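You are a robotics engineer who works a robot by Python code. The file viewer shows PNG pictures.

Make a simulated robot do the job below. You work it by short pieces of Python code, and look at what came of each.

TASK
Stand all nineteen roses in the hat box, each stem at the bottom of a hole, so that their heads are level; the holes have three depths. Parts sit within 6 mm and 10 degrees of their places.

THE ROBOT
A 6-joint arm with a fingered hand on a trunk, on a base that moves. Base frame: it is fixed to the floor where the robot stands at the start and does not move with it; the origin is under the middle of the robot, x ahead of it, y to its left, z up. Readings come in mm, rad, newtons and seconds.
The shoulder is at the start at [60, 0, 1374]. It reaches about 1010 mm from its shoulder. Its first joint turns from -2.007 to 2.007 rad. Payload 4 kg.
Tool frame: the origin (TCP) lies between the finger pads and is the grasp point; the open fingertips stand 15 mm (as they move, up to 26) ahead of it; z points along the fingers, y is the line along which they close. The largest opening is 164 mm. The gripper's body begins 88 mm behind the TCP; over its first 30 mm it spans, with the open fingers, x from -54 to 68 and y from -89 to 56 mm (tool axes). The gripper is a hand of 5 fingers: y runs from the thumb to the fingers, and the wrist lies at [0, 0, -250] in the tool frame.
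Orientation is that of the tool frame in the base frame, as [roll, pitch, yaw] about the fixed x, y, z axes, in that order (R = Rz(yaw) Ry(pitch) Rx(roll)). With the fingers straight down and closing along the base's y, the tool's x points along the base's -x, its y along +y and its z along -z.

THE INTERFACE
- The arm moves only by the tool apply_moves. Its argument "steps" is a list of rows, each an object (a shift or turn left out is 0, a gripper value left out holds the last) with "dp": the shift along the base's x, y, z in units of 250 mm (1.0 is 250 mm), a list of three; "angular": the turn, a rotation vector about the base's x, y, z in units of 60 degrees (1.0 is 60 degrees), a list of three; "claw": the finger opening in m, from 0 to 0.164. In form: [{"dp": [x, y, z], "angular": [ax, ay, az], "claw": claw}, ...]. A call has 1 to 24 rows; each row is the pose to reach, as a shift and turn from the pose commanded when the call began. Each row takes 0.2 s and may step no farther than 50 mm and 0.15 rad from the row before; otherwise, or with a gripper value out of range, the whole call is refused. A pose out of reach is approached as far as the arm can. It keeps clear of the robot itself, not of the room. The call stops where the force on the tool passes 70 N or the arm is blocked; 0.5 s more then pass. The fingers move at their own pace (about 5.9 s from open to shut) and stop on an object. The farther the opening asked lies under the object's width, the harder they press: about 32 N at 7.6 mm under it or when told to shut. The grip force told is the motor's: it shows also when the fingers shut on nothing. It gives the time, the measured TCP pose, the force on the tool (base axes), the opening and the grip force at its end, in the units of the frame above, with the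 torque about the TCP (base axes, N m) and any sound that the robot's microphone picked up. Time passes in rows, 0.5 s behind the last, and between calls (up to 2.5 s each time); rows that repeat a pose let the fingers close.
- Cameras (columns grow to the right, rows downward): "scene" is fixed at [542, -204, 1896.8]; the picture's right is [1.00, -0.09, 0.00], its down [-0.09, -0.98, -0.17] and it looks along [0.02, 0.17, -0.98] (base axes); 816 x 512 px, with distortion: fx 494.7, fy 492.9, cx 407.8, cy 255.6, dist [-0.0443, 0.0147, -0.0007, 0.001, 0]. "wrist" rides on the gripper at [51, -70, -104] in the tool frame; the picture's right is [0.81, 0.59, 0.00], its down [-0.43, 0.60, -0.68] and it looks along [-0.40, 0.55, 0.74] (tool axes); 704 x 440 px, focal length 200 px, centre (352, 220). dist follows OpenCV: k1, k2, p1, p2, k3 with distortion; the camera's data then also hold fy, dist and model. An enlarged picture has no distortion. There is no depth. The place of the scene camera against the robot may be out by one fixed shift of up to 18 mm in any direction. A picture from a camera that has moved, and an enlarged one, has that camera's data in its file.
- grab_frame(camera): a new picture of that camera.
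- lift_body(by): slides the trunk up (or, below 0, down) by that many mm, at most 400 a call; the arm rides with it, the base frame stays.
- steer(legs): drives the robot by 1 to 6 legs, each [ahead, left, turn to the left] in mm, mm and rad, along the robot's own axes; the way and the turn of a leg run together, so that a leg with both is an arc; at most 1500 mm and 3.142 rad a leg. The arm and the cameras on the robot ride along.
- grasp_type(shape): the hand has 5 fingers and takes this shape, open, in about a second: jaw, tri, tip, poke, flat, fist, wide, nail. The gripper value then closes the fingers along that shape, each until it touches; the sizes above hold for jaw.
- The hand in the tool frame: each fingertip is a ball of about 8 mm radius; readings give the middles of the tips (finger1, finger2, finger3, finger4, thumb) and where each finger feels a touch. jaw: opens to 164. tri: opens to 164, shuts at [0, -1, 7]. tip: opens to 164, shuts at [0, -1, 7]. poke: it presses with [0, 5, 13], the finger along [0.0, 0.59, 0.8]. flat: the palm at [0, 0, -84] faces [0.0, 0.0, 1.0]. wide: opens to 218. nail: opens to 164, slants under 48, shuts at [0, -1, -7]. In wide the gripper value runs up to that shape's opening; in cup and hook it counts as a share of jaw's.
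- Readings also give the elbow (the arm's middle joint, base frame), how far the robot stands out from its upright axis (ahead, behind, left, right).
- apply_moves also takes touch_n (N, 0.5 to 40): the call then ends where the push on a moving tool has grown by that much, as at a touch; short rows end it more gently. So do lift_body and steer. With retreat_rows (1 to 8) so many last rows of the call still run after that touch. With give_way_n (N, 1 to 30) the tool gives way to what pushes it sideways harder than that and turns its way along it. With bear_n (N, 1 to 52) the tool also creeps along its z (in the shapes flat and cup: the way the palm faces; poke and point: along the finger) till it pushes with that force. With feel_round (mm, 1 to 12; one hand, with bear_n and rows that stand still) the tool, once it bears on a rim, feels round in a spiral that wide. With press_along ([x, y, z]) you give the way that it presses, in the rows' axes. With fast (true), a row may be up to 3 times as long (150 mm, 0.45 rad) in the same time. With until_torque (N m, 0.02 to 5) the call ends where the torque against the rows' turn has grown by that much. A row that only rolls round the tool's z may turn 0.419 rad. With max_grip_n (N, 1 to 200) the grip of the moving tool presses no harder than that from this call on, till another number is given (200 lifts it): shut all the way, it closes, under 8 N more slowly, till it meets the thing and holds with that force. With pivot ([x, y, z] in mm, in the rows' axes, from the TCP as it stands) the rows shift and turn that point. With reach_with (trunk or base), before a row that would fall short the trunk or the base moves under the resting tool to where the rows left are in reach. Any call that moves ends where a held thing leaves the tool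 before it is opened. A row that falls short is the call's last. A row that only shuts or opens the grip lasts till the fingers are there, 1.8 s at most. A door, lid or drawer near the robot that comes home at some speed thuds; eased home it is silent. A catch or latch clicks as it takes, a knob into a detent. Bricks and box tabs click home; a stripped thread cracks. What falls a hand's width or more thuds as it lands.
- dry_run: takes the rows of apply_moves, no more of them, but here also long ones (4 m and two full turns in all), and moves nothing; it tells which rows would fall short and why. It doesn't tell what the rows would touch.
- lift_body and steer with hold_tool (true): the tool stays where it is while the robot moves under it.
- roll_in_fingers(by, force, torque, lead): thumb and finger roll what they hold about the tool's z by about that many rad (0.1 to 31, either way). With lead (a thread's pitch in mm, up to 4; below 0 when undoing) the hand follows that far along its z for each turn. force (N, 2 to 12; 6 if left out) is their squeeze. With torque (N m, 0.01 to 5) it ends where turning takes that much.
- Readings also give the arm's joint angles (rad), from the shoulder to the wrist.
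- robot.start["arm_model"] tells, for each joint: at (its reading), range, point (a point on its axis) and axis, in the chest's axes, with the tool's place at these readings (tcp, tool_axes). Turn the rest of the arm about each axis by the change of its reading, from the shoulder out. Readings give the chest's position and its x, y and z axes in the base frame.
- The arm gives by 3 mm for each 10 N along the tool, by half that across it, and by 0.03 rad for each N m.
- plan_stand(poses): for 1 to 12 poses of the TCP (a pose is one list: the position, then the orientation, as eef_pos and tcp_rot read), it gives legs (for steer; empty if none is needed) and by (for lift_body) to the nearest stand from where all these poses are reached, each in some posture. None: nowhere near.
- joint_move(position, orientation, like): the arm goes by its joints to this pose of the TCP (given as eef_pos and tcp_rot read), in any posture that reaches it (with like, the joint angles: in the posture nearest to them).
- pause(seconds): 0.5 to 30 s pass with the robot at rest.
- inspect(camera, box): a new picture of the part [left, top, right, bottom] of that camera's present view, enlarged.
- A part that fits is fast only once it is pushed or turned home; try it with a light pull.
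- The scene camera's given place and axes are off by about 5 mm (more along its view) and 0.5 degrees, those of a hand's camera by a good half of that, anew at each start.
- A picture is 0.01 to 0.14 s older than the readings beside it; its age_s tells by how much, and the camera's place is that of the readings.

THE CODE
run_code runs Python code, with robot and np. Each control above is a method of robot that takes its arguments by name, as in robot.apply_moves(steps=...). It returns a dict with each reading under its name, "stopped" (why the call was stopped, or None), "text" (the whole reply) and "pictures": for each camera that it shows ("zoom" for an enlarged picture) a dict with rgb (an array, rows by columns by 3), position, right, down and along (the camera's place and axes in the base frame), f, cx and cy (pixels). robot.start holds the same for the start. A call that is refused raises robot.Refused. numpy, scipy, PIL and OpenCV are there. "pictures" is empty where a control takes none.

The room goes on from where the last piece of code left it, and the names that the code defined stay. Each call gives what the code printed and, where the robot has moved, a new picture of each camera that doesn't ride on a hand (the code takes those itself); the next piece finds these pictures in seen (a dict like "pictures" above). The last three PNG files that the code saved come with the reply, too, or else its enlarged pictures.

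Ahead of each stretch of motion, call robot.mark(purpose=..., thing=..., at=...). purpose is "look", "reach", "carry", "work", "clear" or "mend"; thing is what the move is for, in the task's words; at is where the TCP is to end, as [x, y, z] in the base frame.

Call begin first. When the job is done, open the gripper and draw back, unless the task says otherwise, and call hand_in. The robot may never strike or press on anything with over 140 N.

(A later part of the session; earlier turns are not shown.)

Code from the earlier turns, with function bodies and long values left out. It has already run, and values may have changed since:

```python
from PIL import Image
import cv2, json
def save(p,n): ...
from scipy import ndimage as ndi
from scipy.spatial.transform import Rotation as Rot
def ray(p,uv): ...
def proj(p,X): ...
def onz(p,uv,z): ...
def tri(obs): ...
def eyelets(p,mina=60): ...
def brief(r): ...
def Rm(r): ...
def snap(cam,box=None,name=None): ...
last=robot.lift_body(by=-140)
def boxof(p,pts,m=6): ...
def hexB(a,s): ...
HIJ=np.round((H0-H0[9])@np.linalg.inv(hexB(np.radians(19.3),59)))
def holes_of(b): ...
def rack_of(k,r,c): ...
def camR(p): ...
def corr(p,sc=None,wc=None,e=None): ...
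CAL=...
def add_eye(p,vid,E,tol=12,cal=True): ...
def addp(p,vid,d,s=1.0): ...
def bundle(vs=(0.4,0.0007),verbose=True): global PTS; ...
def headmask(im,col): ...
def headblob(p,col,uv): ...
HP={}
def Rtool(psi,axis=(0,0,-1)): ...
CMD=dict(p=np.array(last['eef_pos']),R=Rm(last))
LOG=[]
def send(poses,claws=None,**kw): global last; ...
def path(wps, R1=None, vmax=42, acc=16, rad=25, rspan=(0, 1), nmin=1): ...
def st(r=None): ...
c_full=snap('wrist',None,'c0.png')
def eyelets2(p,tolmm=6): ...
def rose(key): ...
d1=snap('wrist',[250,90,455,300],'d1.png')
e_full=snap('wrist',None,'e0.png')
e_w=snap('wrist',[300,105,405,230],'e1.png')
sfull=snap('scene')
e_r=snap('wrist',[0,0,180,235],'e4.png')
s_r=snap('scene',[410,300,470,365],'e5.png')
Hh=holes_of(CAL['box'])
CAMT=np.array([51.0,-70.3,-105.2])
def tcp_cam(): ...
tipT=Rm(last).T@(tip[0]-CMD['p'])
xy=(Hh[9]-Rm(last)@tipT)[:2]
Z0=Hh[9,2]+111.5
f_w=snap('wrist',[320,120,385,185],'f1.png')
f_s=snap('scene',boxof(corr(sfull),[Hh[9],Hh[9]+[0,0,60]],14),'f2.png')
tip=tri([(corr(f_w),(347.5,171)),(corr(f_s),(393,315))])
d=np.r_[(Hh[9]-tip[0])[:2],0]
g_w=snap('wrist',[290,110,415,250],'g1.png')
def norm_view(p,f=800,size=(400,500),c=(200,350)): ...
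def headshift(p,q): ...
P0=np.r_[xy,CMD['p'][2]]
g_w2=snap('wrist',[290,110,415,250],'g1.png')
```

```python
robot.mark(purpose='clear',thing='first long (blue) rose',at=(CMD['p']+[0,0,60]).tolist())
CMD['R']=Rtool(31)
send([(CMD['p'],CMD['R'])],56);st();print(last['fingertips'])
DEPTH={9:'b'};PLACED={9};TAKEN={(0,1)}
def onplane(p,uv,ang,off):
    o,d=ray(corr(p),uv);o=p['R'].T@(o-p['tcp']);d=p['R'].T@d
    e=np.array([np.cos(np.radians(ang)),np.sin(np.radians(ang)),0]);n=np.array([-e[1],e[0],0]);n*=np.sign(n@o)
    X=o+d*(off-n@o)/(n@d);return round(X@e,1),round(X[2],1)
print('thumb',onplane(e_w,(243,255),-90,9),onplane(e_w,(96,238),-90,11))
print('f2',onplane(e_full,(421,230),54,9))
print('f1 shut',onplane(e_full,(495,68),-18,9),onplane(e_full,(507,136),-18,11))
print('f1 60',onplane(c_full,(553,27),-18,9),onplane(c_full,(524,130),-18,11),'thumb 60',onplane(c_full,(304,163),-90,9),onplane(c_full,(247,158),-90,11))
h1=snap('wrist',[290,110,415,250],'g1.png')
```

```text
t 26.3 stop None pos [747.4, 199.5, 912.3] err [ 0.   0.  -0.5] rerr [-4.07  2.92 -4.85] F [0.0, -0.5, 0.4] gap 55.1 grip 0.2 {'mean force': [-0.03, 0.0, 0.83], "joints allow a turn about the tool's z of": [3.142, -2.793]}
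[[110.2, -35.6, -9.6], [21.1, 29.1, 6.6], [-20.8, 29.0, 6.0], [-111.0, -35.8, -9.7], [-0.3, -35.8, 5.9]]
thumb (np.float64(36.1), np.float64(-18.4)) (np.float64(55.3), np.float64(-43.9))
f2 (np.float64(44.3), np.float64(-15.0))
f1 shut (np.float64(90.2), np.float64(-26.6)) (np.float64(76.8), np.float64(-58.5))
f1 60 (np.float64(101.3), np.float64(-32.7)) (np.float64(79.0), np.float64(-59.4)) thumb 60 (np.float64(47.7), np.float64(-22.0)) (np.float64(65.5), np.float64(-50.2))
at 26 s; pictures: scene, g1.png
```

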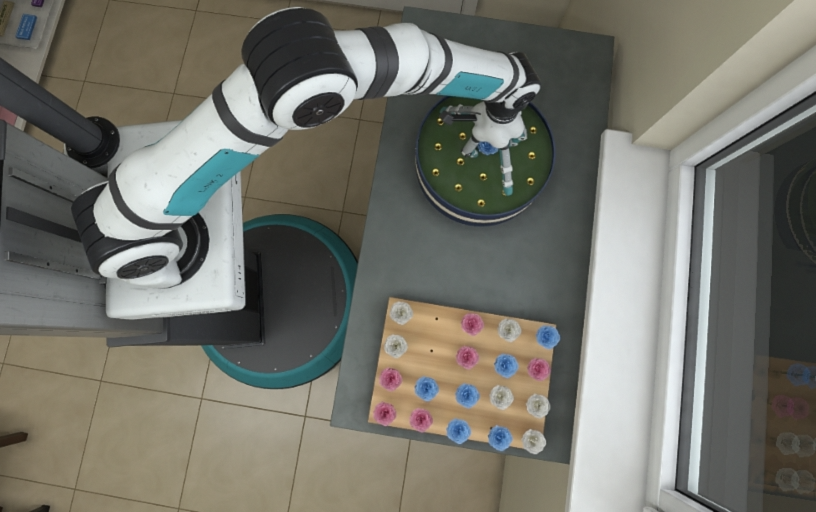

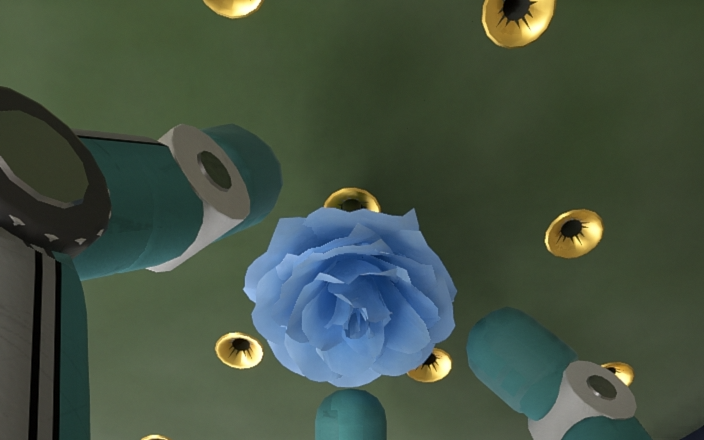

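```python
def send(poses,claws=None,**kw):
    global last
    rows=[]
    for i,(p,R) in enumerate(poses):
        row={'dp':((np.array(p)-CMD['p'])/250).tolist(),'angular':(Rot.from_matrix(R@CMD['R'].T).as_rotvec()/(np.pi/3)).tolist()}
        c=claws if not isinstance(claws,(list,tuple)) else claws[i]
        if c is not None: row['claw']=c/1000
        rows.append(row)
    last=robot.apply_moves(steps=rows,**kw)
    CMD['goal']=np.array(poses[-1][0],float)
    CMD['p']=0.65*tcp_cam()+0.35*np.array(last['eef_pos'])
    CMD['R']=poses[-1][1] if Rot.from_matrix(Rm(last)@poses[-1][1].T).magnitude()<0.02 else Rm(last)
    LOG.append((poses[-1],{k:v for k,v in last.items() if k!='pictures'}))
    return last
def st(tag=''):
    r=last
    print(tag,'t',r['time_s'],'stop',(r['stopped'] or '')[:60],'pos',CMD['p'],'err',CMD['p']-CMD['goal'],'rerr',np.round(1e3*Rot.from_matrix(Rm(r)@CMD['R'].T).as_rotvec()),'F',r.get('mean force',r['ft_force']),'gap',r['finger_gap'],'grip',r['gripper_force'],{k:r[k] for k in r if k not in robot.start and not k.startswith(('joints allow','stopped','mean'))})
def hand_spheres(gap,idle):
    S=[]
    def chain(ang,pts):
        e=np.array([np.cos(np.radians(ang)),np.sin(np.radians(ang))])
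        for a,b in zip(pts,pts[1:]):
            for t in np.linspace(0,1,7):
                q=np.array(a)*(1-t)+np.array(b)*t;S.append([*(e*q[0]),q[1],q[2]])
    r=gap/2+8
    for ang in (-90,54,126): chain(ang,[(r,7,8),(r+13,-18,10),(r+29,-46,12)])
    n=len(S)
    for ang in (-18,198):
        for tp in idle: chain(ang,[(*tp,8),(0.5*tp[0]+43,-29,10),(78,-59,12)])
    return np.array(S),n
def clear(P,R,obst,gap,idle=((116,-9),(109,-3))):
    if len(obst)==0: return 99,99
    S,n=hand_spheres(gap,idle);W=P+S[:,:3]@R.T;O=np.array(obst)
    dr=np.linalg.norm(W[:,None,:2]-O[None,:,:2],axis=2)-21;dz=W[:,None,2]-(O[None,:,2]+11)
    d=(np.hypot(np.maximum(dr,0),np.maximum(dz,0))+np.minimum(np.maximum(dr,dz),0)-S[:,3:4]).min(1)
    return d[:n].min(),d[n:].min()
def rack_obst(key): return [rose(k)[0] for k in HP if k!=key and k not in TAKEN]
def box_obst(j=None): return [np.r_[Hh[k,:2],904] for k in PLACED if k!=j]
def rack_table(key,gap=58):
    X,ax,_=rose(key);O=rack_obst(key)
    return {psi:tuple(int(round(v)) for v in clear(X-ax*8.5,Rtool(psi,ax),O,gap)) for psi in range(-60,91,10)}
for k in [(0,4),(1,3),(2,1),(2,2)]: print(k,rack_table(k))
print(np.round(Hh[:,:2]).tolist())
```

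```text
(0, 4) {-60: (23, 0), -50: (22, -12), -40: (18, -12), -30: (14, -3), -20: (12, 15), -10: (13, 20), 0: (15, 12), 10: (18, 12), 20: (23, 22), 30: (24, 29), 40: (26, 20), 50: (25, 15), 60: (23, 15), 70: (23, 18), 80: (23, 7), 90: (24, -10)}
(1, 3) {-60: (4, 6), -50: (6, -9), -40: (10, -13), -30: (15, -8), -20: (20, 8), -10: (26, 16), 0: (23, 0), 10: (18, -2), 20: (14, 11), 30: (12, 20), 40: (11, 11), 50: (10, 12), 60: (6, 13), 70: (4, 17), 80: (4, 12), 90: (5, -4)}
(2, 1) {-60: (10, 28), -50: (9, 27), -40: (10, 27), -30: (14, 28), -20: (20, 35), -10: (20, 24), 0: (15, 15), 10: (10, 13), 20: (9, 12), 30: (10, 8), 40: (13, -9), 50: (19, -8), 60: (23, -7), 70: (23, 8), 80: (23, 6), 90: (24, -1)}
(2, 2) {-60: (0, 3), -50: (5, 19), -40: (9, 32), -30: (11, 24), -20: (10, 14), -10: (9, 8), 0: (12, 6), 10: (10, 10), 20: (8, 19), 30: (8, 7), 40: (9, -10), 50: (2, -14), 60: (-1, -10), 70: (-3, 6), 80: (-1, 17), 90: (3, 16)}
[[769.0, 318.0], [713.0, 298.0], [815.0, 279.0], [656.0, 279.0], [758.0, 259.0], [860.0, 239.0], [701.0, 239.0], [803.0, 220.0], [644.0, 220.0], [747.0, 200.0], [849.0, 180.0], [690.0, 180.0], [792.0, 161.0], [633.0, 161.0], [735.0, 141.0], [837.0, 121.0], [679.0, 121.0], [781.0, 102.0], [724.0, 82.0]]
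at 26 s; pictures: none, as the robot has not moved
```

```python
NAME={'b':'long (blue) rose','w':'medium (white) rose','p':'short (pink) rose'}
OFF={'rack':np.array([0.5,1.,2.5]),'box':np.array([-0.5,-1.,-2.5])}
def reach(key,psi,gap=58,h=8.5):
    X,ax,col=rose(key);G=X-ax*h;P0=CMD['p'].copy()
    print('clearance',np.round(clear(G,Rtool(psi,ax),rack_obst(key),gap),1))
    robot.mark(purpose='reach',thing=NAME[col],at=G.tolist())
    top=max([o[2] for o in rack_obst(key)]+[X[2]])
    Gc=G+OFF['rack']
    ps=path([P0+[0,0,62],Gc-ax*(top+72-G[2]),Gc],Rtool(psi,ax),rad=35,acc=9,rspan=(0.07,0.9))
    send(ps,[None,None]+[gap]*(len(ps)-2));st('reach')
    print('  off goal',CMD['p']-G)
    return G,ax,col
def grip(key,G,claw=30):
    rows=[]
    if np.linalg.norm(CMD['p']-G)>1.8: rows=[(G,CMD['R'])]
    P=rows[0][0] if rows else CMD['p']
    send(rows+[(P,CMD['R'])],claw,max_grip_n=6);st('grip');print(last['fingertips'])
    TAKEN.add(key)
G,ax,col=reach((0,4),31)
d0=snap('wrist',[250,90,455,300],'d0.png')
if np.linalg.norm(CMD['p']-G)<6 and last['stopped'] is None:
    grip((0,4),G);d1=snap('wrist',[250,90,455,300],'d1.png')
```

```text
clearance [23.8 28. ]
reach t 30.6 stop  pos [ 821.55 -216.2   904.67] err [-0.65 -0.77 -1.82] rerr [0. 4. 0.] F [-0.4, 0.4, -0.7] gap 56.9 grip 0.1 {}
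  off goal [-0.15  0.23  0.68]
grip t 31.9 stop  pos [ 821.55 -216.16  904.57] err [ 0.    0.03 -0.1 ] rerr [0. 4. 0.] F [0.06, 0.04, 0.12] gap 37.2 grip 3.6 {'touch': [None, [13.2, 16.7, 6.9], [-12.8, 17.0, 6.9], None, [0.3, -21.0, 7.1]]}
[[105.3, -34.2, -5.4], [15.8, 22.1, 7.0], [-15.9, 22.8, 7.1], [-106.5, -34.1, -4.7], [-0.1, -26.5, 7.7]]
at 32 s; pictures: scene, d0.png, d1.png
```

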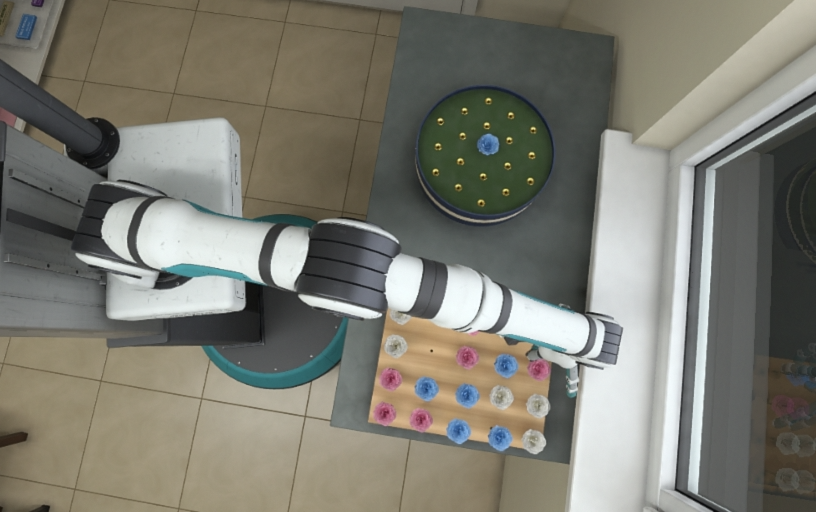

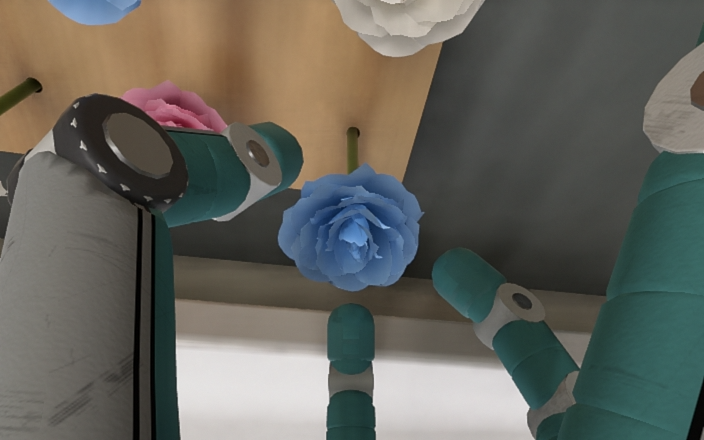

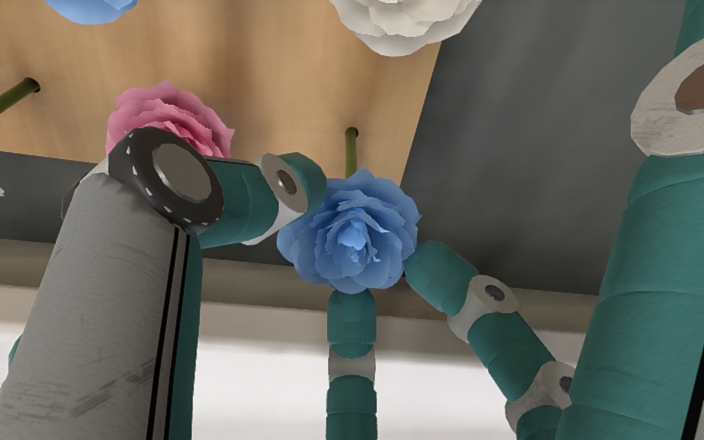

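```python
LEN={'b':112.,'w':92.,'p':72.};DEP={'b':70.,'w':50.,'p':30.}
HELD={}
def seg_d(p,a,b):
    p,a,b=[np.array(v)[:2] for v in (p,a,b)];t=np.clip((p-a)@(b-a)/((b-a)@(b-a)),0,1);return np.linalg.norm(a+t*(b-a)-p)
def tipcheck(ps,L,key=None,j=None):
    # least gap between the stem and any head or the rim along the way
    O=rack_obst(key)+box_obst(j);best=99;P=[(CMD['p'],CMD['R'])]+ps
    T=np.array([p+R[:,2]*L for p,R in P])
    for a,b in zip(T,T[1:]):
        for t in np.linspace(0,1,8):
            q=a+t*(b-a)
            for o in O: best=min(best,np.hypot(max(0,np.linalg.norm(q[:2]-o[:2])-25.5),max(0,q[2]-o[2]-12)))
            best=min(best,np.hypot(max(0,abs(np.linalg.norm(q[:2]-Hh[9,:2])-158)-6),max(0,q[2]-886)))
    return best
def carry(key,ax,col,j,psi,hov=14):
    L=LEN[col];HELD.update(col=col,L=L);P0=CMD['p'].copy();T=Hh[j]+[0,0,L+hov]+OFF['box']
    tr=max([o[2]+12 for o in rack_obst(key) if seg_d(o,P0,T)<42]+[850])
    tb=max([o[2]+12 for o in box_obst(j) if seg_d(o,P0,T)<42]+[886])
    za=max(tr+L+16,P0[2]+80);zb=max(tb+L+16,T[2]+14)
    robot.mark(purpose='carry',thing=NAME[col],at=[Hh[j,0],Hh[j,1],912])
    for k in range(6):
        ps=path([P0-ax*(za-P0[2]),np.r_[T[:2],zb],T],Rtool(psi),rspan=(0.13,0.93),rad=36,acc=9)
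        c=tipcheck(ps,L,key,j)
        if c>11: break
        za+=6;zb+=6
    print('rows',len(ps),'way clear',round(c,1),'place clear',np.round(clear(np.r_[Hh[j,:2],912.5],Rtool(psi),box_obst(j),50),1))
    assert len(ps)<=24
    send(ps);st('carry')
def findtip(name='t1.png'):
    p=snap('wrist',[310,110,395,215]);im=cv2.GaussianBlur(np.asarray(p['rgb']).astype(np.float32),(0,0),1.2)
    R_,G_,B_=im[...,0],im[...,1],im[...,2];q=corr(p);Rn=Rm(last);L=HELD['L']
    rat=B_/(G_+1e-3);green=(G_>R_*1.08)&(G_>B_*1.2)&(R_>G_*0.6);fo=np.median(rat[green])
    m=ndi.binary_opening(green&(rat<fo-0.085),iterations=2);l,n=ndi.label(m)
    uv=proj(q,CMD['p']+Rn[:,2]*(L-9));best=None
    for i in range(1,n+1):
        ys,xs=np.nonzero(l==i)
        if len(xs)<120: continue
        d=np.hypot(xs-uv[0],ys-uv[1]).min()
        if best is None or d<best[0]: best=(d,xs,ys)
    out=np.asarray(p['rgb']).astype(np.uint8).copy();res=None
    if best and best[0]<40:
        _,xs,ys=best;y0=ys.min();rp=2.4*p['f']/((CMD['p']+Rn[:,2]*L-q['position'])@q['along'])
        sel=(ys>y0+rp*0.7)&(ys<y0+rp*2.5);c=np.array([xs[sel].mean(),y0+rp])
        o,d=ray(q,c);res=o+d*((CMD['p']+Rn[:,2]*(L-2.4)-o)@Rn[:,2])/(d@Rn[:,2])
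        cv2.circle(out,(int(round(c[0])),int(round(c[1]))),2,(255,0,0),-1)
        print('tip in tool',Rn.T@(res-CMD['p']),'width px',round(sel.sum()/len(set(ys[sel])),1),'of',round(2*rp,1))
    Image.fromarray(out).save(name);return res,p
def aim(j):
    tip,p=findtip();E=eyelets2(p);good=[d[:2] for k,(uv,a,d) in E.items() if 1.05<a<1.3]
    dh=np.median(good,axis=0) if good else np.zeros(2)
    d=Hh[j,:2]+dh-tip[:2];print('holes seen off by',dh,len(good),'correction',d)
    return d
def side(j,name='t2.png'): return snap('scene',boxof(corr(sfull),[Hh[j],CMD['p']],24),name)
carry((0,4),ax,col,12,31);print(last['fingertips'])
d=aim(12);s=side(12)
```

```text
rows 15 way clear 13.1 place clear [29.9 17. ]
carry t 36.0 stop  pos [790.27 161.66 992.96] err [-1.3   1.98 -0.62] rerr [-3.  7.  3.] F [0.8, 0.0, -0.6] gap 36.8 grip 4.9 {'touch': [None, [13.2, 16.7, 6.5], [-13.3, 15.4, 5.6], None, [0.1, -20.6, 6.6]]}
[[95.3, -31.0, 2.3], [15.8, 22.1, 7.0], [-16.3, 22.3, 6.7], [-94.3, -31.5, 2.0], [-0.1, -26.5, 7.7]]
tip in tool [ -2.08  -0.27 109.6 ] width px 13.9 of 18.5
holes seen off by [ 0.09 -1.18] 4 correction [1.81 0.09]
at 36 s; pictures: scene, t1.png, t2.png
```

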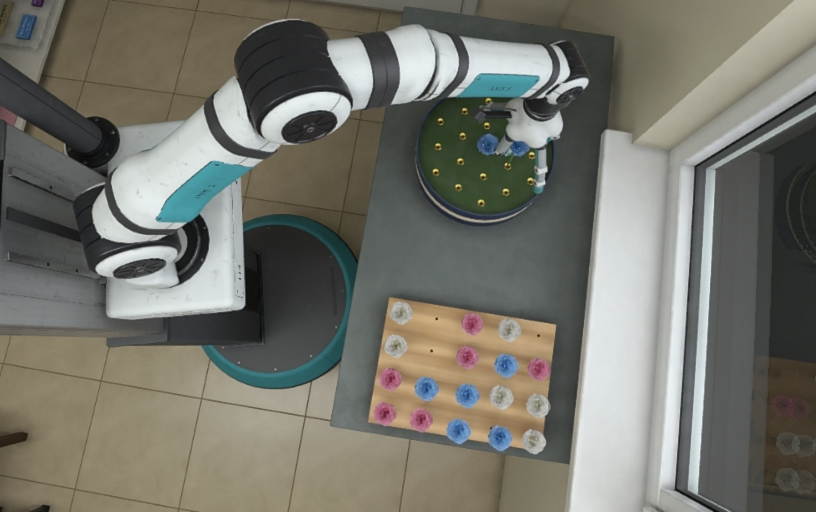

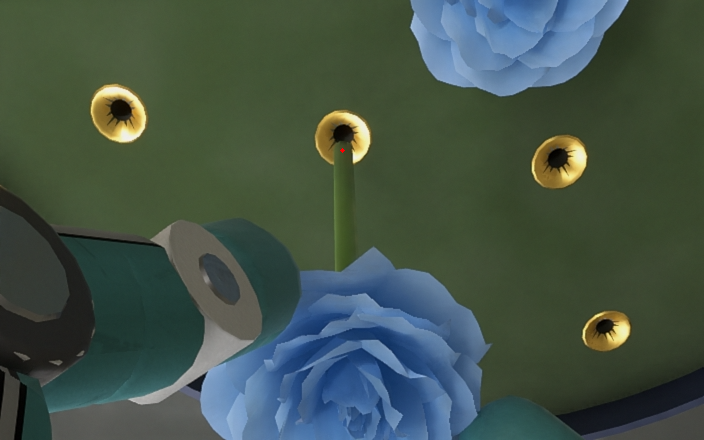

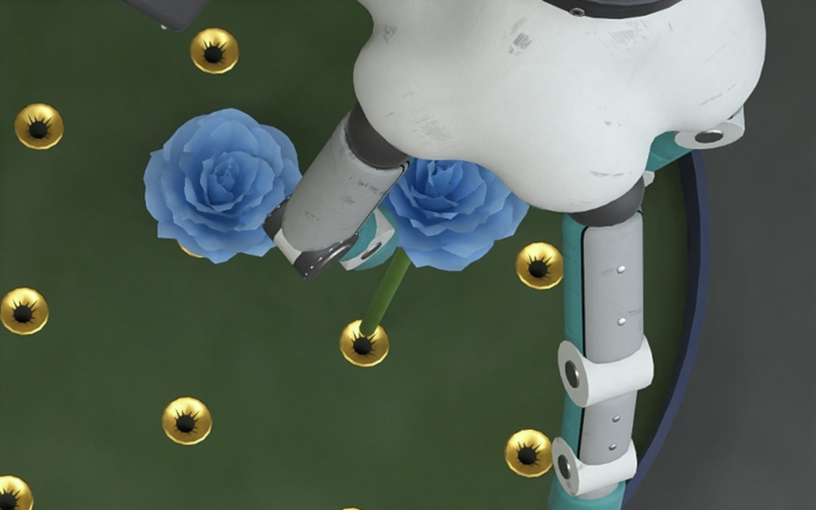

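```python
IDLE=((116,-9),(109,-3),(100,2))
def probe(j,d,windows=(30,50,70),tn=3.5):
    L=HELD['L'];xy=CMD['p'][:2]+d;Z=Hh[j,2]+L
    ds=[-7]
    for w in windows: ds+=[w-3,w-0.5,w+2,w+4.5,w+7]
    ds.append(ds[-1]+2)
    while max(np.diff(ds))>45:
        i=int(np.argmax(np.diff(ds)));ds.insert(i+1,(ds[i]+ds[i+1])/2)
    a=snap('wrist',[290,110,415,250])
    send([(np.r_[xy,Z-q],CMD['R']) for q in ds],touch_n=tn);st('probe')
    b=snap('wrist',[290,110,415,250],'g1.png');sh=headshift(a,b)
    dep=Z-CMD['p'][2];print('HOLE',j,'depth',round(dep,1),'head shift px',sh,'stopped',bool(last['stopped']))
    return dep,sh
dep,sh=probe(12,d)
```

```text
probe t 38.9 stop stopped in row 6: the force on the tool changed by as much a pos [795.01 161.13 952.57] err [ 2.93 -0.62 49.49] rerr [-3.  7.  3.] F [0.0, -0.1, 1.0] gap 38.2 grip 5.9 {'touch': [None, [12.9, 16.8, 7.0], [-12.4, 16.3, 6.0], None, [0.0, -21.0, 5.9]]}
HOLE 12 depth 29.5 head shift px (-1, 5, 0.96) stopped True
at 39 s; pictures: scene, g1.png
```

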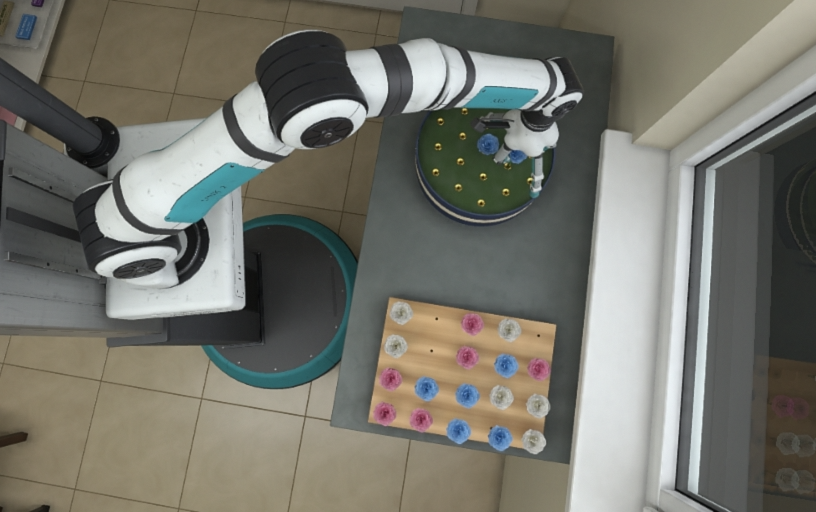

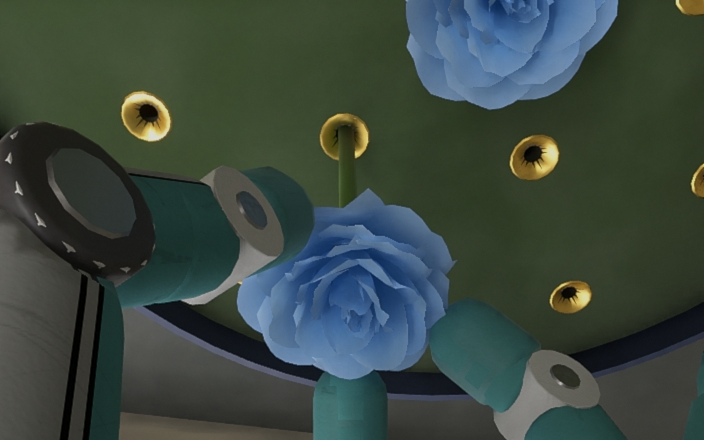

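```python
DEPTH[12]='p';HELD['ref']=d1
def curpsi(): return np.degrees(np.arctan2(CMD['R'][1,1],CMD['R'][0,1]))
def box_psi(j,p0=None,gap=50,z=913,need=4,lo=-150,hi=160):
    p0=curpsi() if p0 is None else p0;O=box_obst(j);best=None
    for psi in p0+np.arange(-300,301,3):
        if not lo<=psi<=hi: continue
        c=clear(np.r_[Hh[j,:2],z],Rtool(psi),O,gap,IDLE);sc=min(c[0],need)+min(c[1],need)-abs(psi-p0)*0.05
        if best is None or sc>best[0]: best=(sc,psi,c)
    print('hole',j,'psi',round(best[1]),'clear',np.round(best[2],1));return best[1]
def relen():
    b=snap('wrist',[290,110,415,250]);sh=headshift(HELD['ref'],b)
    if sh[2]>0.6: HELD['L']=LEN[HELD['col']]-sh[1]/3.5
    print('shift since grasp',sh,'L',round(HELD['L'],1))
def hop(j,psi=None,hov=14):
    psi=box_psi(j) if psi is None else psi;L=HELD['L'];T=Hh[j]+[0,0,L+hov];z=T[2]+12
    robot.mark(purpose='carry',thing=NAME[HELD['col']],at=[Hh[j,0],Hh[j,1],912])
    for k in range(8):
        ps=path([np.r_[CMD['p'][:2],z],np.r_[T[:2],z-(8 if k==0 else 0)],T],Rtool(psi),rspan=(0.2,1),rad=15,acc=9,vmax=26)
        c=tipcheck(ps,L,None,j)
        if c>11: break
        z+=8
    send(ps);st('hop');relen()
hop(7);d=aim(7);s=side(7)
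```

```text
hole 7 psi 52 clear [ 4.8 34.2]
hop t 40.7 stop  pos [802.13 219.42 995.93] err [-1.27 -0.24 -0.15] rerr [-6.  6. -4.] F [0.1, 0.3, 0.0] gap 38.2 grip 6.3 {'touch': [None, [12.8, 17.1, 5.8], [-13.4, 16.0, 6.3], None, [0.5, -21.3, 6.2]]}
shift since grasp (-1, 2, 0.77) L 111.4
tip in tool [ -0.03  -2.74 109.03] width px 14.8 of 18.6
holes seen off by [-0.28 -1.26] 2 correction [3.34 1.81]
at 41 s; pictures: scene, t1.png, t2.png
```

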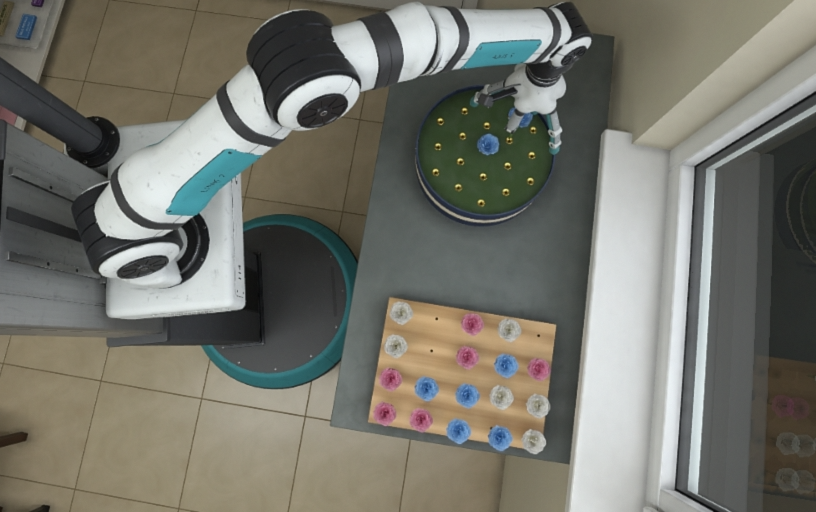

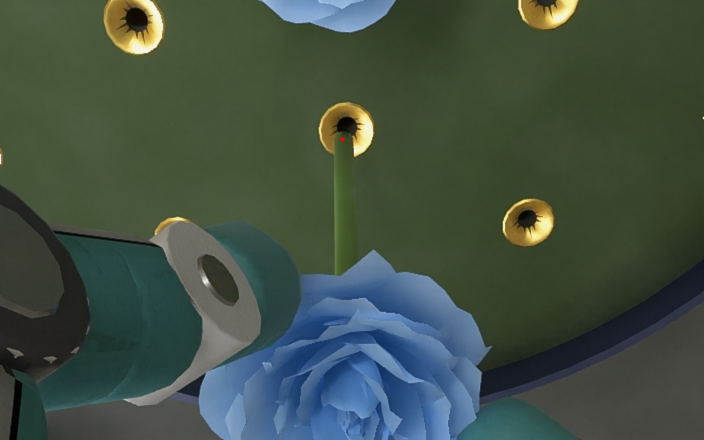

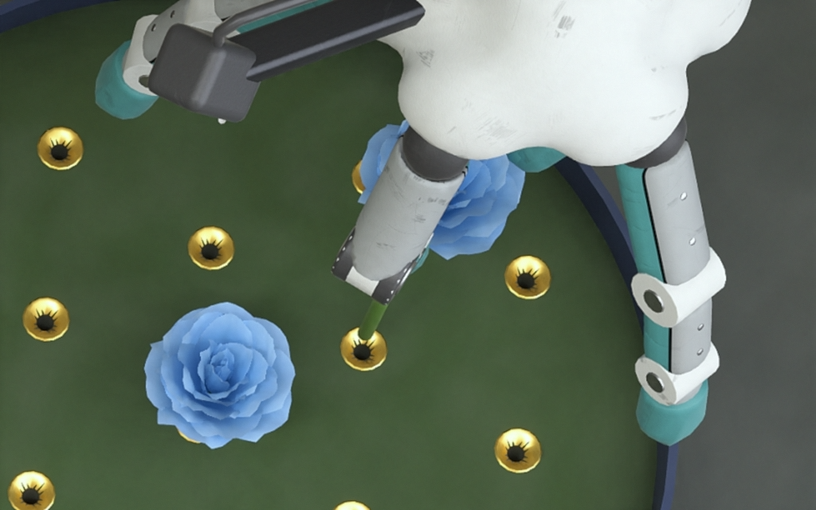

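```python
tp,p=findtip();print(tp,tri([(corr(p),proj(corr(p),tp)),(corr(s),(367,333))]),Hh[7])
def aim(j):
    tip,p=findtip();E=eyelets2(p);good=[d[:2] for k,(uv,a,d) in E.items() if 1.05<a<1.3]
    dh=np.median(good,axis=0) if good else np.zeros(2)
    if j in E and 1.05<E[j][1]<1.3: dh=E[j][2][:2]
    d=Hh[j,:2]+dh-tip[:2];HELD['lean']=(tip-CMD['p'])[:2]-dh*0.5
    print('holes seen off by',dh,len(good),'correction',d,'lean',HELD['lean'])
    return d
def probe(j,d,windows=(29,49,69),tn=3.5):
    L=HELD['L'];ln=HELD['lean']*(0.7 if np.linalg.norm(HELD['lean'])>1.5 else 0)
    R=Rot.from_rotvec(np.cross(np.r_[ln/L,-1],[0,0,-1])).as_matrix()@CMD['R']
    xy=CMD['p'][:2]+d+ln;Z=Hh[j,2]+L
    ds=[-7]
    for w in windows: ds+=[w-2,w,w+2,w+4,w+6]
    ds.append(ds[-1]+2)
    while max(np.diff(ds))>45:
        i=int(np.argmax(np.diff(ds)));ds.insert(i+1,(ds[i]+ds[i+1])/2)
    a=snap('wrist',[290,110,415,250])
    send([(np.r_[xy,Z-q],R) for q in ds],touch_n=tn);st('probe')
    b=snap('wrist',[290,110,415,250],'g1.png');sh=headshift(a,b)
    dep=Z-CMD['p'][2];print('HOLE',j,'depth',round(dep,1),'head shift px',sh,'stopped',bool(last['stopped']),'xy off',CMD['p'][:2]-Hh[j,:2])
    return dep,sh
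d=aim(7);dep,sh=probe(7,d-[0.7,0.4])
```

```text
tip in tool [ -0.02  -2.73 109.03] width px 14.9 of 18.6
[799.79 216.6  886.93] (array([799.7 , 216.64, 889.11]), [0.7, 0.7]) [803.4  219.66 870.08]
tip in tool [ -0.    -2.72 109.03] width px 14.8 of 18.6
holes seen off by [-0.31 -1.17] 2 correction [3.31 1.87] lean [-2.19 -2.22]
probe t 44.9 stop stopped in row 11: the force on the tool changed by as much  pos [802.57 219.54 931.74] err [-0.64  0.2  27.23] rerr [-8.  6.  1.] F [0.1, 0.9, 1.7] gap 38.0 grip 5.8 {'touch': [None, [13.2, 15.7, 6.5], [-12.9, 16.7, 6.5], None, [-0.2, -21.9, 6.3]]}
HOLE 7 depth 49.8 head shift px (-1, -1, 0.97) stopped True xy off [-0.83 -0.12]
at 45 s; pictures: scene, t1.png, g1.png
```

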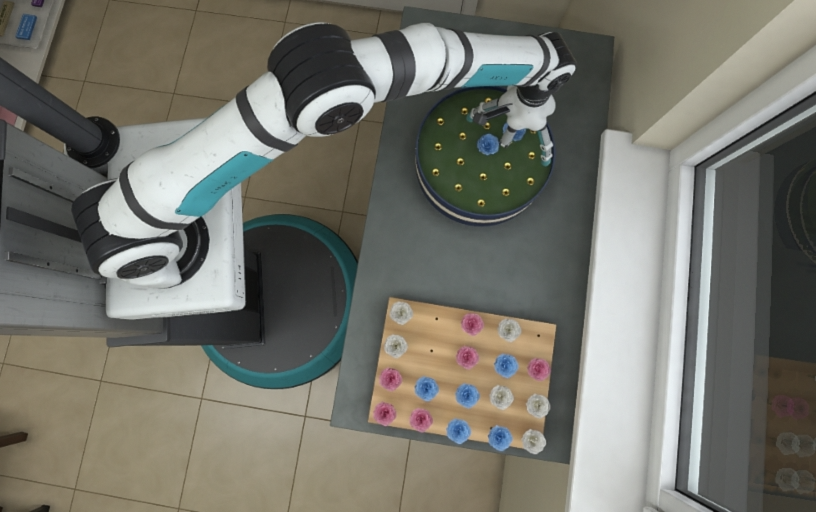

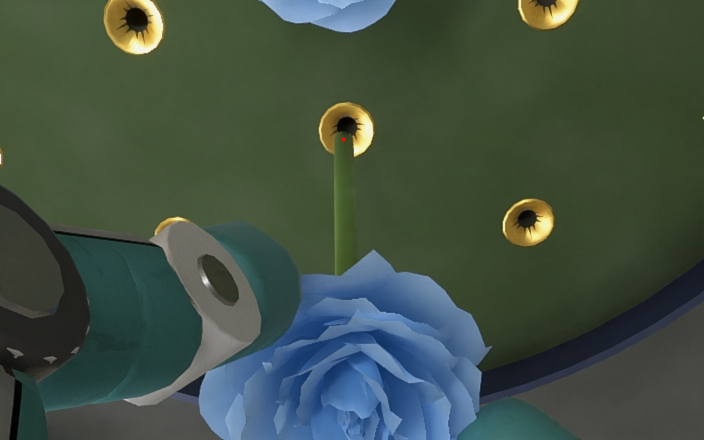

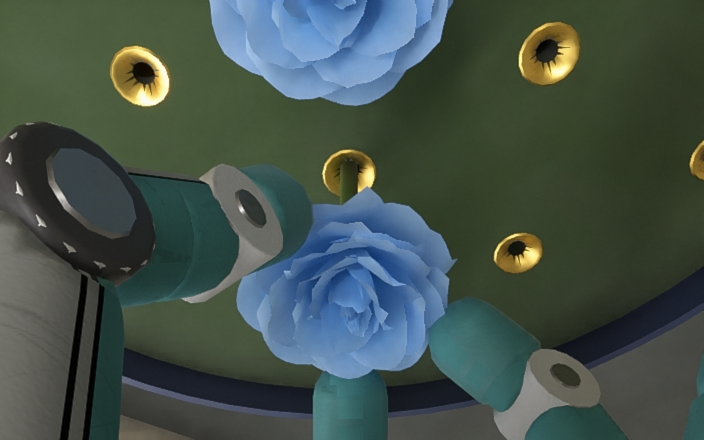

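```python
def classify(j,dep):
    for c,v in DEP.items():
        if abs(dep-v)<2.6 and last['stopped']: DEPTH[j]=c;print('  => hole',j,'takes',NAME[c]);return c
    print('  => unclear');return None
def seek(js):
    for j in js:
        hop(j);d=aim(j)
        if last['stopped'] or np.linalg.norm(d)>7: side(j);return None
        c=classify(j,probe(j,d)[0])
        if c is None or c==HELD['col']: side(j);return j
seek([4,6])
```

```text
hole 4 psi 46 clear [ 5. 34.]
hop t 46.6 stop  pos [758.06 258.51 995.25] err [ 0.07 -0.47 -0.26] rerr [-3.  2. -2.] F [-0.3, -0.6, -0.6] gap 38.0 grip 6.0 {'touch': [None, [13.4, 15.5, 6.0], [-13.3, 16.4, 6.1], None, [-0.1, -21.4, 6.6]]}
shift since grasp (-2, 0, 0.65) L 112.0
tip in tool [  0.43  -1.58 109.6 ] width px 14.4 of 18.5
holes seen off by [-2.18 -0.47] 2 correction [-0.64  1.19] lean [-0.51 -0.96]
probe t 49.6 stop stopped in row 6: the force on the tool changed by as much a pos [758.   259.39 951.31] err [ 0.59 -0.31 46.23] rerr [-2.  3. -1.] F [0.2, -0.1, 2.2] gap 38.3 grip 6.1 {'touch': [None, [12.4, 16.9, 5.4], [-13.6, 16.7, 7.4], None, [-0.3, -21.7, 6.5]]}
HOLE 4 depth 30.8 head shift px (0, 1, 0.99) stopped True xy off [0.02 0.41]
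  => hole 4 takes short (pink) rose
hole 6 psi 46 clear [16.9 18. ]
hop t 51.4 stop  pos [700.09 239.29 995.65] err [-1.14 -0.01 -0.43] rerr [-2.  3. -1.] F [0.1, 0.3, 0.3] gap 38.3 grip 4.0 {'touch': [None, [11.6, 16.1, 7.4], [-12.7, 16.4, 6.0], None, [-0.5, -21.3, 7.4]]}
shift since grasp (-2, -1, 0.61) L 112.3
tip in tool [ -6.21  -0.41 109.89] width px 15.2 of 18.5
holes seen off by [-0.99 -1.2 ] 4 correction [-3.68  3.63] lean [ 4.32 -4.22]
probe t 55.6 stop stopped in row 11: the force on the tool changed by as much  pos [701.07 240.57 930.99] err [ 1.63  0.6  25.62] rerr [-5. -3.  0.] F [0.8, -1.4, 2.3] gap 38.4 grip 6.2 {'touch': [None, [12.4, 16.1, 6.1], [-13.2, 16.6, 5.5], None, [0.2, -21.5, 5.7]]}
HOLE 6 depth 51.4 head shift px (0, 2, 0.97) stopped True xy off [-0.16  1.27]
  => hole 6 takes medium (white) rose
at 56 s; pictures: scene, t1.png, g1.png
```

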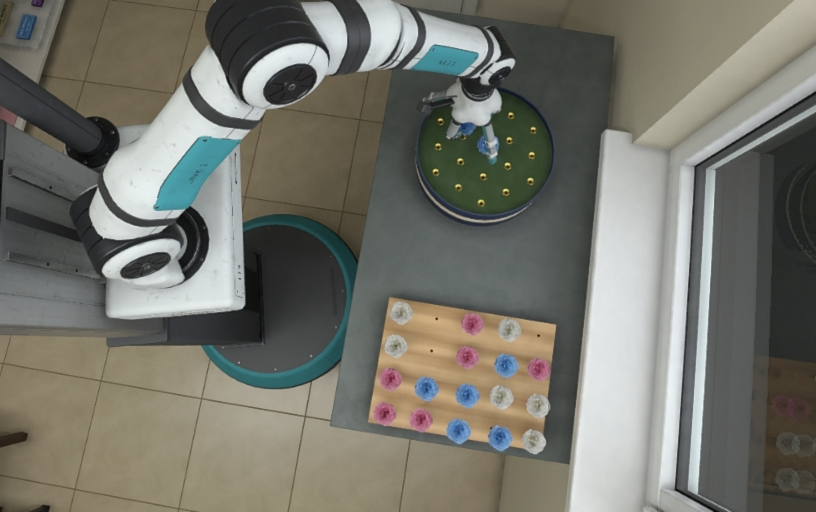

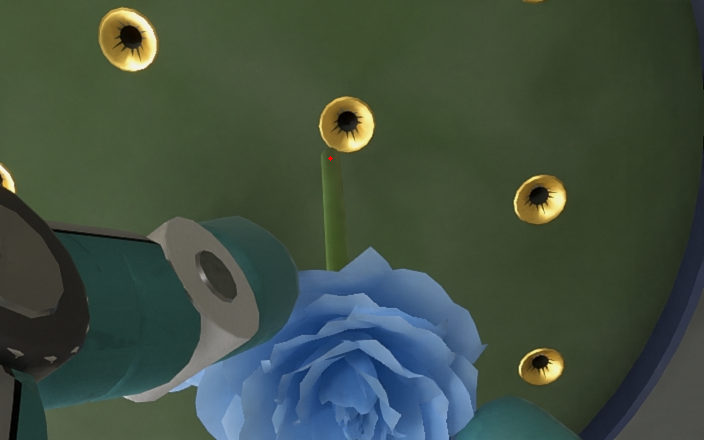

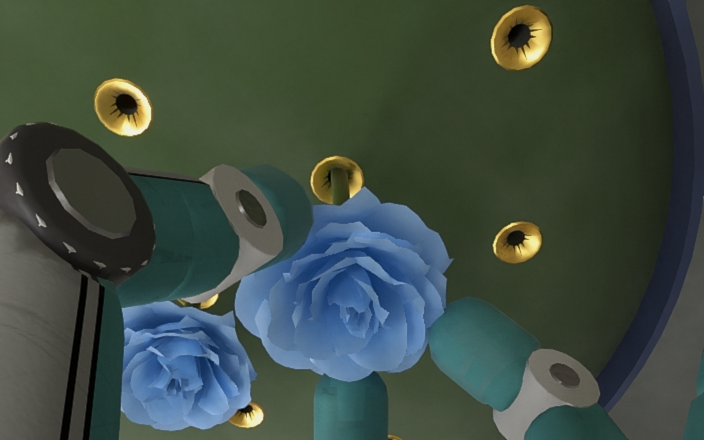

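```python
DEPTH[7]='w'
def Rz(a): return Rot.from_euler('z',a,degrees=True).as_matrix()
def hop(j,psi=None,hov=14):
    psi=box_psi(j) if psi is None else psi;L=HELD['L'];T=Hh[j]+[0,0,L+hov];z=T[2]+28
    robot.mark(purpose='carry',thing=NAME[HELD['col']],at=[Hh[j,0],Hh[j,1],912])
    R1=Rz(psi-curpsi())@CMD['R']
    for k in range(8):
        ps=path([np.r_[CMD['p'][:2],z],np.r_[T[:2],z-(12 if k==0 else 0)],T],R1,rspan=(0.25,1),rad=14,acc=8,vmax=21)
        c=tipcheck(ps,L,None,j)
        if c>11: break
        z+=8
    send(ps);st('hop');relen()
seek([11,14])
```

```text
hole 11 psi 22 clear [ 5.  93.3]
hop t 58.1 stop  pos [689.03 181.05 997.92] err [-0.86  0.73  1.55] rerr [-2.  4. -4.] F [0.4, 0.0, -0.5] gap 38.0 grip 6.0 {'touch': [None, [13.2, 15.9, 7.2], [-13.2, 16.0, 5.9], None, [0.2, -20.9, 6.4]]}
shift since grasp (-2, 1, 0.5) L 112.3
tip in tool [ -2.3   -1.58 109.89] width px 15.2 of 18.5
holes seen off by [-0.35 -0.03] 4 correction [ 3.11 -1.63] lean [-2.42  0.88]
probe t 61.1 stop stopped in row 6: the force on the tool changed by as much a pos [691.78 180.23 952.44] err [ 1.34  0.19 47.07] rerr [-2.  6. -5.] F [0.2, -0.3, 2.1] gap 37.9 grip 6.1 {'touch': [None, [12.9, 15.6, 6.7], [-13.1, 15.4, 7.2], None, [-0.1, -21.1, 5.9]]}
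HOLE 11 depth 29.9 head shift px (0, 1, 0.98) stopped True xy off [ 1.89 -0.09]
  => hole 11 takes short (pink) rose
hole 14 psi 10 clear [ 5. 34.]
hop t 63.3 stop  pos [734.44 139.22 995.89] err [-0.86 -1.78 -0.48] rerr [-2.  0.  1.] F [-0.3, 0.0, 0.7] gap 36.9 grip 6.0 {'touch': [None, [12.9, 16.2, 6.7], [-12.0, 15.8, 5.9], None, [0.4, -22.1, 7.3]]}
shift since grasp (-3, -2, 0.54) L 112.3
tip in tool [ -4.45   1.95 109.89] width px 16.9 of 18.5
holes seen off by [ 0.22 -0.42] 4 correction [-2.39  2.48] lean [ 3.37 -0.9 ]
probe t 67.5 stop stopped in row 11: the force on the tool changed by as much  pos [735.16 141.26 931.96] err [ 0.76  0.2  26.6 ] rerr [-4.  1. -0.] F [0.6, 0.5, 1.4] gap 36.8 grip 6.0 {'touch': [None, [12.3, 16.7, 5.8], [-12.9, 15.9, 6.9], None, [0.4, -20.8, 6.8]]}
HOLE 14 depth 50.4 head shift px (-1, 3, 0.98) stopped True xy off [-0.14  0.26]
  => hole 14 takes medium (white) rose
at 67 s; pictures: scene, t1.png, g1.png
```

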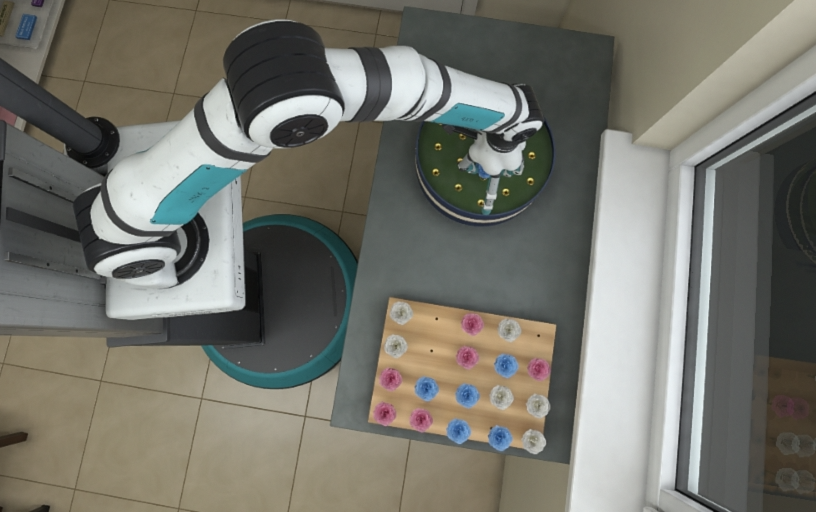

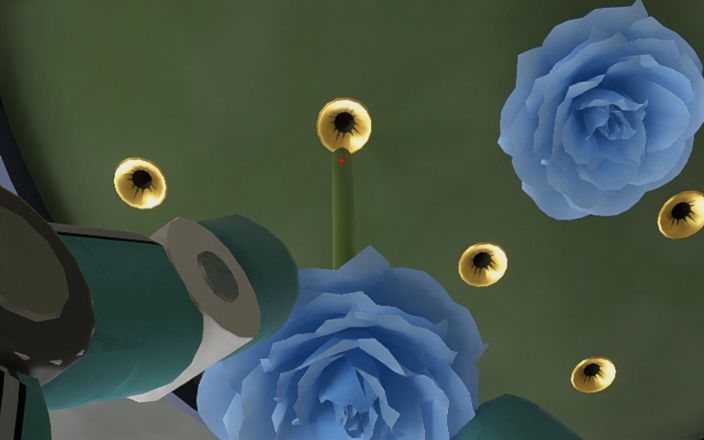

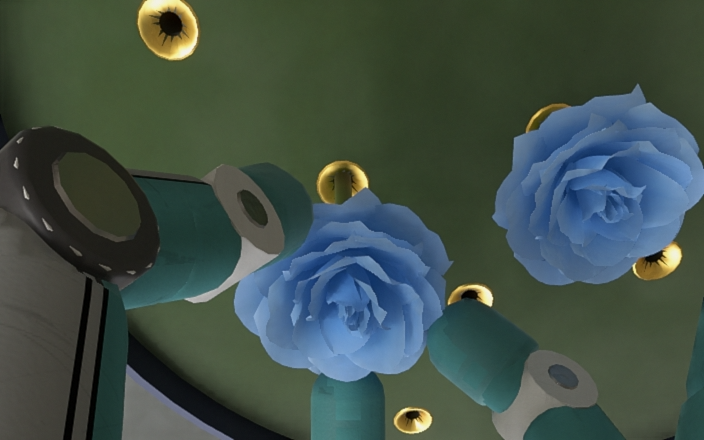

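```python
cls=((HIJ[:,0]-HIJ[:,1])%3).astype(int);mp={cls[j]:c for j,c in DEPTH.items()}
PRED={j:mp[cls[j]] for j in range(19)};print(PRED,all(PRED[j]==c for j,c in DEPTH.items()))
PS=np.arange(-137,126,6.)
KEYS=list(HP);RX={k:rose(k) for k in KEYS}
UU=np.array([np.cos(CAL['rack'][3]),np.sin(CAL['rack'][3])])
def sill(P,R):
    S,n=hand_spheres(58,IDLE);W=P+S[:,:3]@R.T
    return (np.hypot(np.maximum(0,932-W[:,:2]@UU),np.maximum(0,W[:,2]-866))-S[:,3]).min()
CR={};CB={};SL={}
for k in KEYS:
    X,ax_,_=RX[k];Rs=[Rtool(p,ax_) for p in PS]
    CR[k]={o:np.array([clear(X-ax_*8.5,R,[RX[o][0]],56) for R in Rs]) for o in KEYS if o!=k and np.linalg.norm(RX[o][0]-X)<175}
    SL[k]=np.array([sill(X-ax_*8.5,R) for R in Rs])
Rs=[Rtool(p) for p in PS]
for j in range(19):
    CB[j]={o:np.array([clear(np.r_[Hh[j,:2],912.5],R,[np.r_[Hh[o,:2],904]],48,IDLE) for R in Rs]) for o in range(19) if o!=j and np.linalg.norm(Hh[o]-Hh[j])<165}
from functools import lru_cache
@lru_cache(None)
def rcl(k,rest):
    c=np.min([CR[k][o] for o in rest]+[np.c_[SL[k],SL[k]]],axis=0);return c,np.maximum(0,4-c[:,0])**2*0.3+np.maximum(0,6-c[:,1])**2*0.3
@lru_cache(None)
def bcl(j,pl):
    c=np.min([CB[j][o] for o in pl]+[np.full((len(PS),2),99.)],axis=0);return c,np.maximum(0,2-c[:,0])**2*0.2+np.maximum(0,4-c[:,1])**2*0.3
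dP=np.abs(PS[:,None]-PS[None]);TC=dP*0.01+np.maximum(0,dP-75)*0.04+np.maximum(0,dP-125)*1
def evalplan(seq,ro,ho,p0,first=None,full=False):
    rest=set(KEYS)-TAKEN;pl=set(PLACED);ir={c:0 for c in 'bwp'};ih=dict(ir);stages=[]
    if first:
        j=ho[first][0];ih[first]=1;stages.append((j,)+bcl(j,frozenset(pl&CB[j].keys())));pl.add(j)
    for c in seq:
        k=ro[c][ir[c]];j=ho[c][ih[c]];ir[c]+=1;ih[c]+=1;rest.discard(k)
        stages.append((k,)+rcl(k,frozenset(rest&CR[k].keys())));stages.append((j,)+bcl(j,frozenset(pl&CB[j].keys())));pl.add(j)
    v=np.abs(PS-p0)*0.03+stages[0][2];bk=[]
    for s in stages[1:]:
        M=v[:,None]+TC
        if full: bk.append(M.argmin(0))
        v=M.min(0)+s[2]
    if not full: return v.min()+(0 if not first or ho[first][0] in (16,17) else 3)
    i=int(v.argmin());idx=[i]
    for b in bk[::-1]: i=int(b[i]);idx.append(i)
    return [(s[0],PS[i],s[1][i].round(1)) for s,i in zip(stages,idx[::-1])]
import random,time,copy
def anneal(first,secs,seed):
    rnd=random.Random(seed)
    ro={c:[k for k in KEYS if RX[k][2]==c and k not in TAKEN] for c in 'bwp'};ho={c:[j for j in range(19) if PRED[j]==c and j not in PLACED] for c in 'bwp'}
    seq=[c for c in 'bwp' for _ in ro[c]];p0=curpsi();cur=evalplan(seq,ro,ho,p0,first);best=(cur,seq,ro,ho);t0=time.time()
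    while time.time()-t0<secs:
        T=4*(0.03)**((time.time()-t0)/secs);s2=list(seq);r2={c:list(v) for c,v in ro.items()};h2={c:list(v) for c,v in ho.items()}
        l=rnd.choice([s2,r2[rnd.choice('bwp')],h2[rnd.choice('bwp')]])
        if len(l)<2: continue
        l.insert(rnd.randrange(len(l)),l.pop(rnd.randrange(len(l))))
        e=evalplan(s2,r2,h2,p0,first)
        if e<cur or rnd.random()<np.exp((cur-e)/T):
            cur,seq,ro,ho=e,s2,r2,h2
            if e<best[0]: best=(e,seq,ro,ho)
    return best
res=[anneal('b',12,s) for s in range(3)];print([r_[0] for r_ in res]);best=min(res,key=lambda r_:r_[0])
PLAN=evalplan(*best[1:],curpsi(),'b',True)
print(PLAN[0])
for a,b in zip(PLAN[1::2],PLAN[2::2]): print(RX[a[0]][2],a,'->',b)
```

```text
{0: 'w', 1: 'b', 2: 'b', 3: 'p', 4: 'p', 5: 'p', 6: 'w', 7: 'w', 8: 'b', 9: 'b', 10: 'b', 11: 'p', 12: 'p', 13: 'w', 14: 'w', 15: 'w', 16: 'b', 17: 'b', 18: 'p'} True
[np.float64(7.798672755759754), np.float64(7.258892404216114), np.float64(7.258892404216114)]
(16, np.float64(7.0), array([30.8, 79.8]))
p ((2, 0), np.float64(-11.0), array([ 6.5, 11.9])) -> (12, np.float64(-11.0), array([ 3.2, 37.1]))
w ((3, 4), np.float64(-47.0), array([ 8.2, 14.4])) -> (13, np.float64(-47.0), array([ 3.2, 51.2]))
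b ((2, 2), np.float64(-47.0), array([ 7.8, 24.1])) -> (2, np.float64(-47.0), array([47.5, 13.4]))
b ((1, 3), np.float64(-47.0), array([ 7.4, 24.6])) -> (17, np.float64(-47.0), array([18.8, 15.7]))
w ((0, 3), np.float64(-47.0), array([20.9,  8.7])) -> (6, np.float64(-47.0), array([ 3.2, 13.4]))
b ((2, 1), np.float64(-47.0), array([25.3, 27.1])) -> (10, np.float64(-47.0), array([26.5,  9.7]))
w ((0, 0), np.float64(-41.0), array([ 6.1, 42.8])) -> (14, np.float64(-47.0), array([3.2, 9.7]))
w ((1, 0), np.float64(-47.0), array([71.9, 82.3])) -> (0, np.float64(-47.0), array([ 3.2, 13.4]))
p ((3, 0), np.float64(-47.0), array([ 4.6, 80.3])) -> (3, np.float64(-47.0), array([ 3.2, 51.2]))
p ((3, 1), np.float64(-23.0), array([ 5.1, 70.8])) -> (18, np.float64(13.0), array([3.2, 8.7]))
p ((1, 2), np.float64(13.0), array([7.6, 6.8])) -> (5, np.float64(7.0), array([14.8,  8.9]))
w ((2, 4), np.float64(-11.0), array([ 5.2, 23.5])) -> (15, np.float64(-11.0), array([3.2, 8.3]))
w ((2, 3), np.float64(-17.0), array([27.2, 11.3])) -> (7, np.float64(-41.0), array([-0.1,  3. ]))
p ((1, 4), np.float64(-41.0), array([27.6, 27.6])) -> (11, np.float64(-41.0), array([-0.1, 12. ]))
p ((0, 2), np.float64(-41.0), array([164., 164.])) -> (4, np.float64(-41.0), array([-0.1,  3. ]))
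b ((3, 3), np.float64(-41.0), array([18.4, 48. ])) -> (8, np.float64(-41.0), array([-0.1, 12.1]))
b ((3, 2), np.float64(-41.0), array([179.5, 179.5])) -> (1, np.float64(-41.0), array([-0.1,  3. ]))
at 67 s; pictures: none, as the robot has not moved
```

```python
hop(16,7);d=aim(16)
if np.linalg.norm(d)<7: c=classify(16,probe(16,d)[0])
s=side(16)
```

```text
hop t 69.9 stop  pos [677.33 123.45 996.51] err [-1.22  2.12  0.15] rerr [-5.  4. -2.] F [0.0, 0.1, -0.1] gap 37.5 grip 6.0 {'touch': [None, [13.3, 17.3, 7.3], [-13.3, 17.4, 6.1], None, [0.0, -19.1, 6.0]]}
shift since grasp (1, 5, 0.61) L 110.6
tip in tool [ -3.82  -3.13 108.17] width px 15.1 of 18.6
holes seen off by [-0.09  0.22] 4 correction [ 5.55 -1.  ] lean [-4.37 -1.  ]
probe t 74.0 stop stopped in row 10: the force on the tool changed by as much  pos [680.14 120.64 931.41] err [ 0.32 -1.1  27.76] rerr [-3.  3. -3.] F [-0.5, 0.0, 0.9] gap 38.5 grip 6.0 {'touch': [None, [12.6, 17.3, 7.1], [-12.4, 15.9, 6.1], None, [0.7, -20.5, 6.5]]}
HOLE 16 depth 49.2 head shift px (-2, 0, 0.98) stopped True xy off [ 1.59 -0.69]
  => hole 16 takes medium (white) rose
at 74 s; pictures: scene, t1.png, g1.png, t2.png
```

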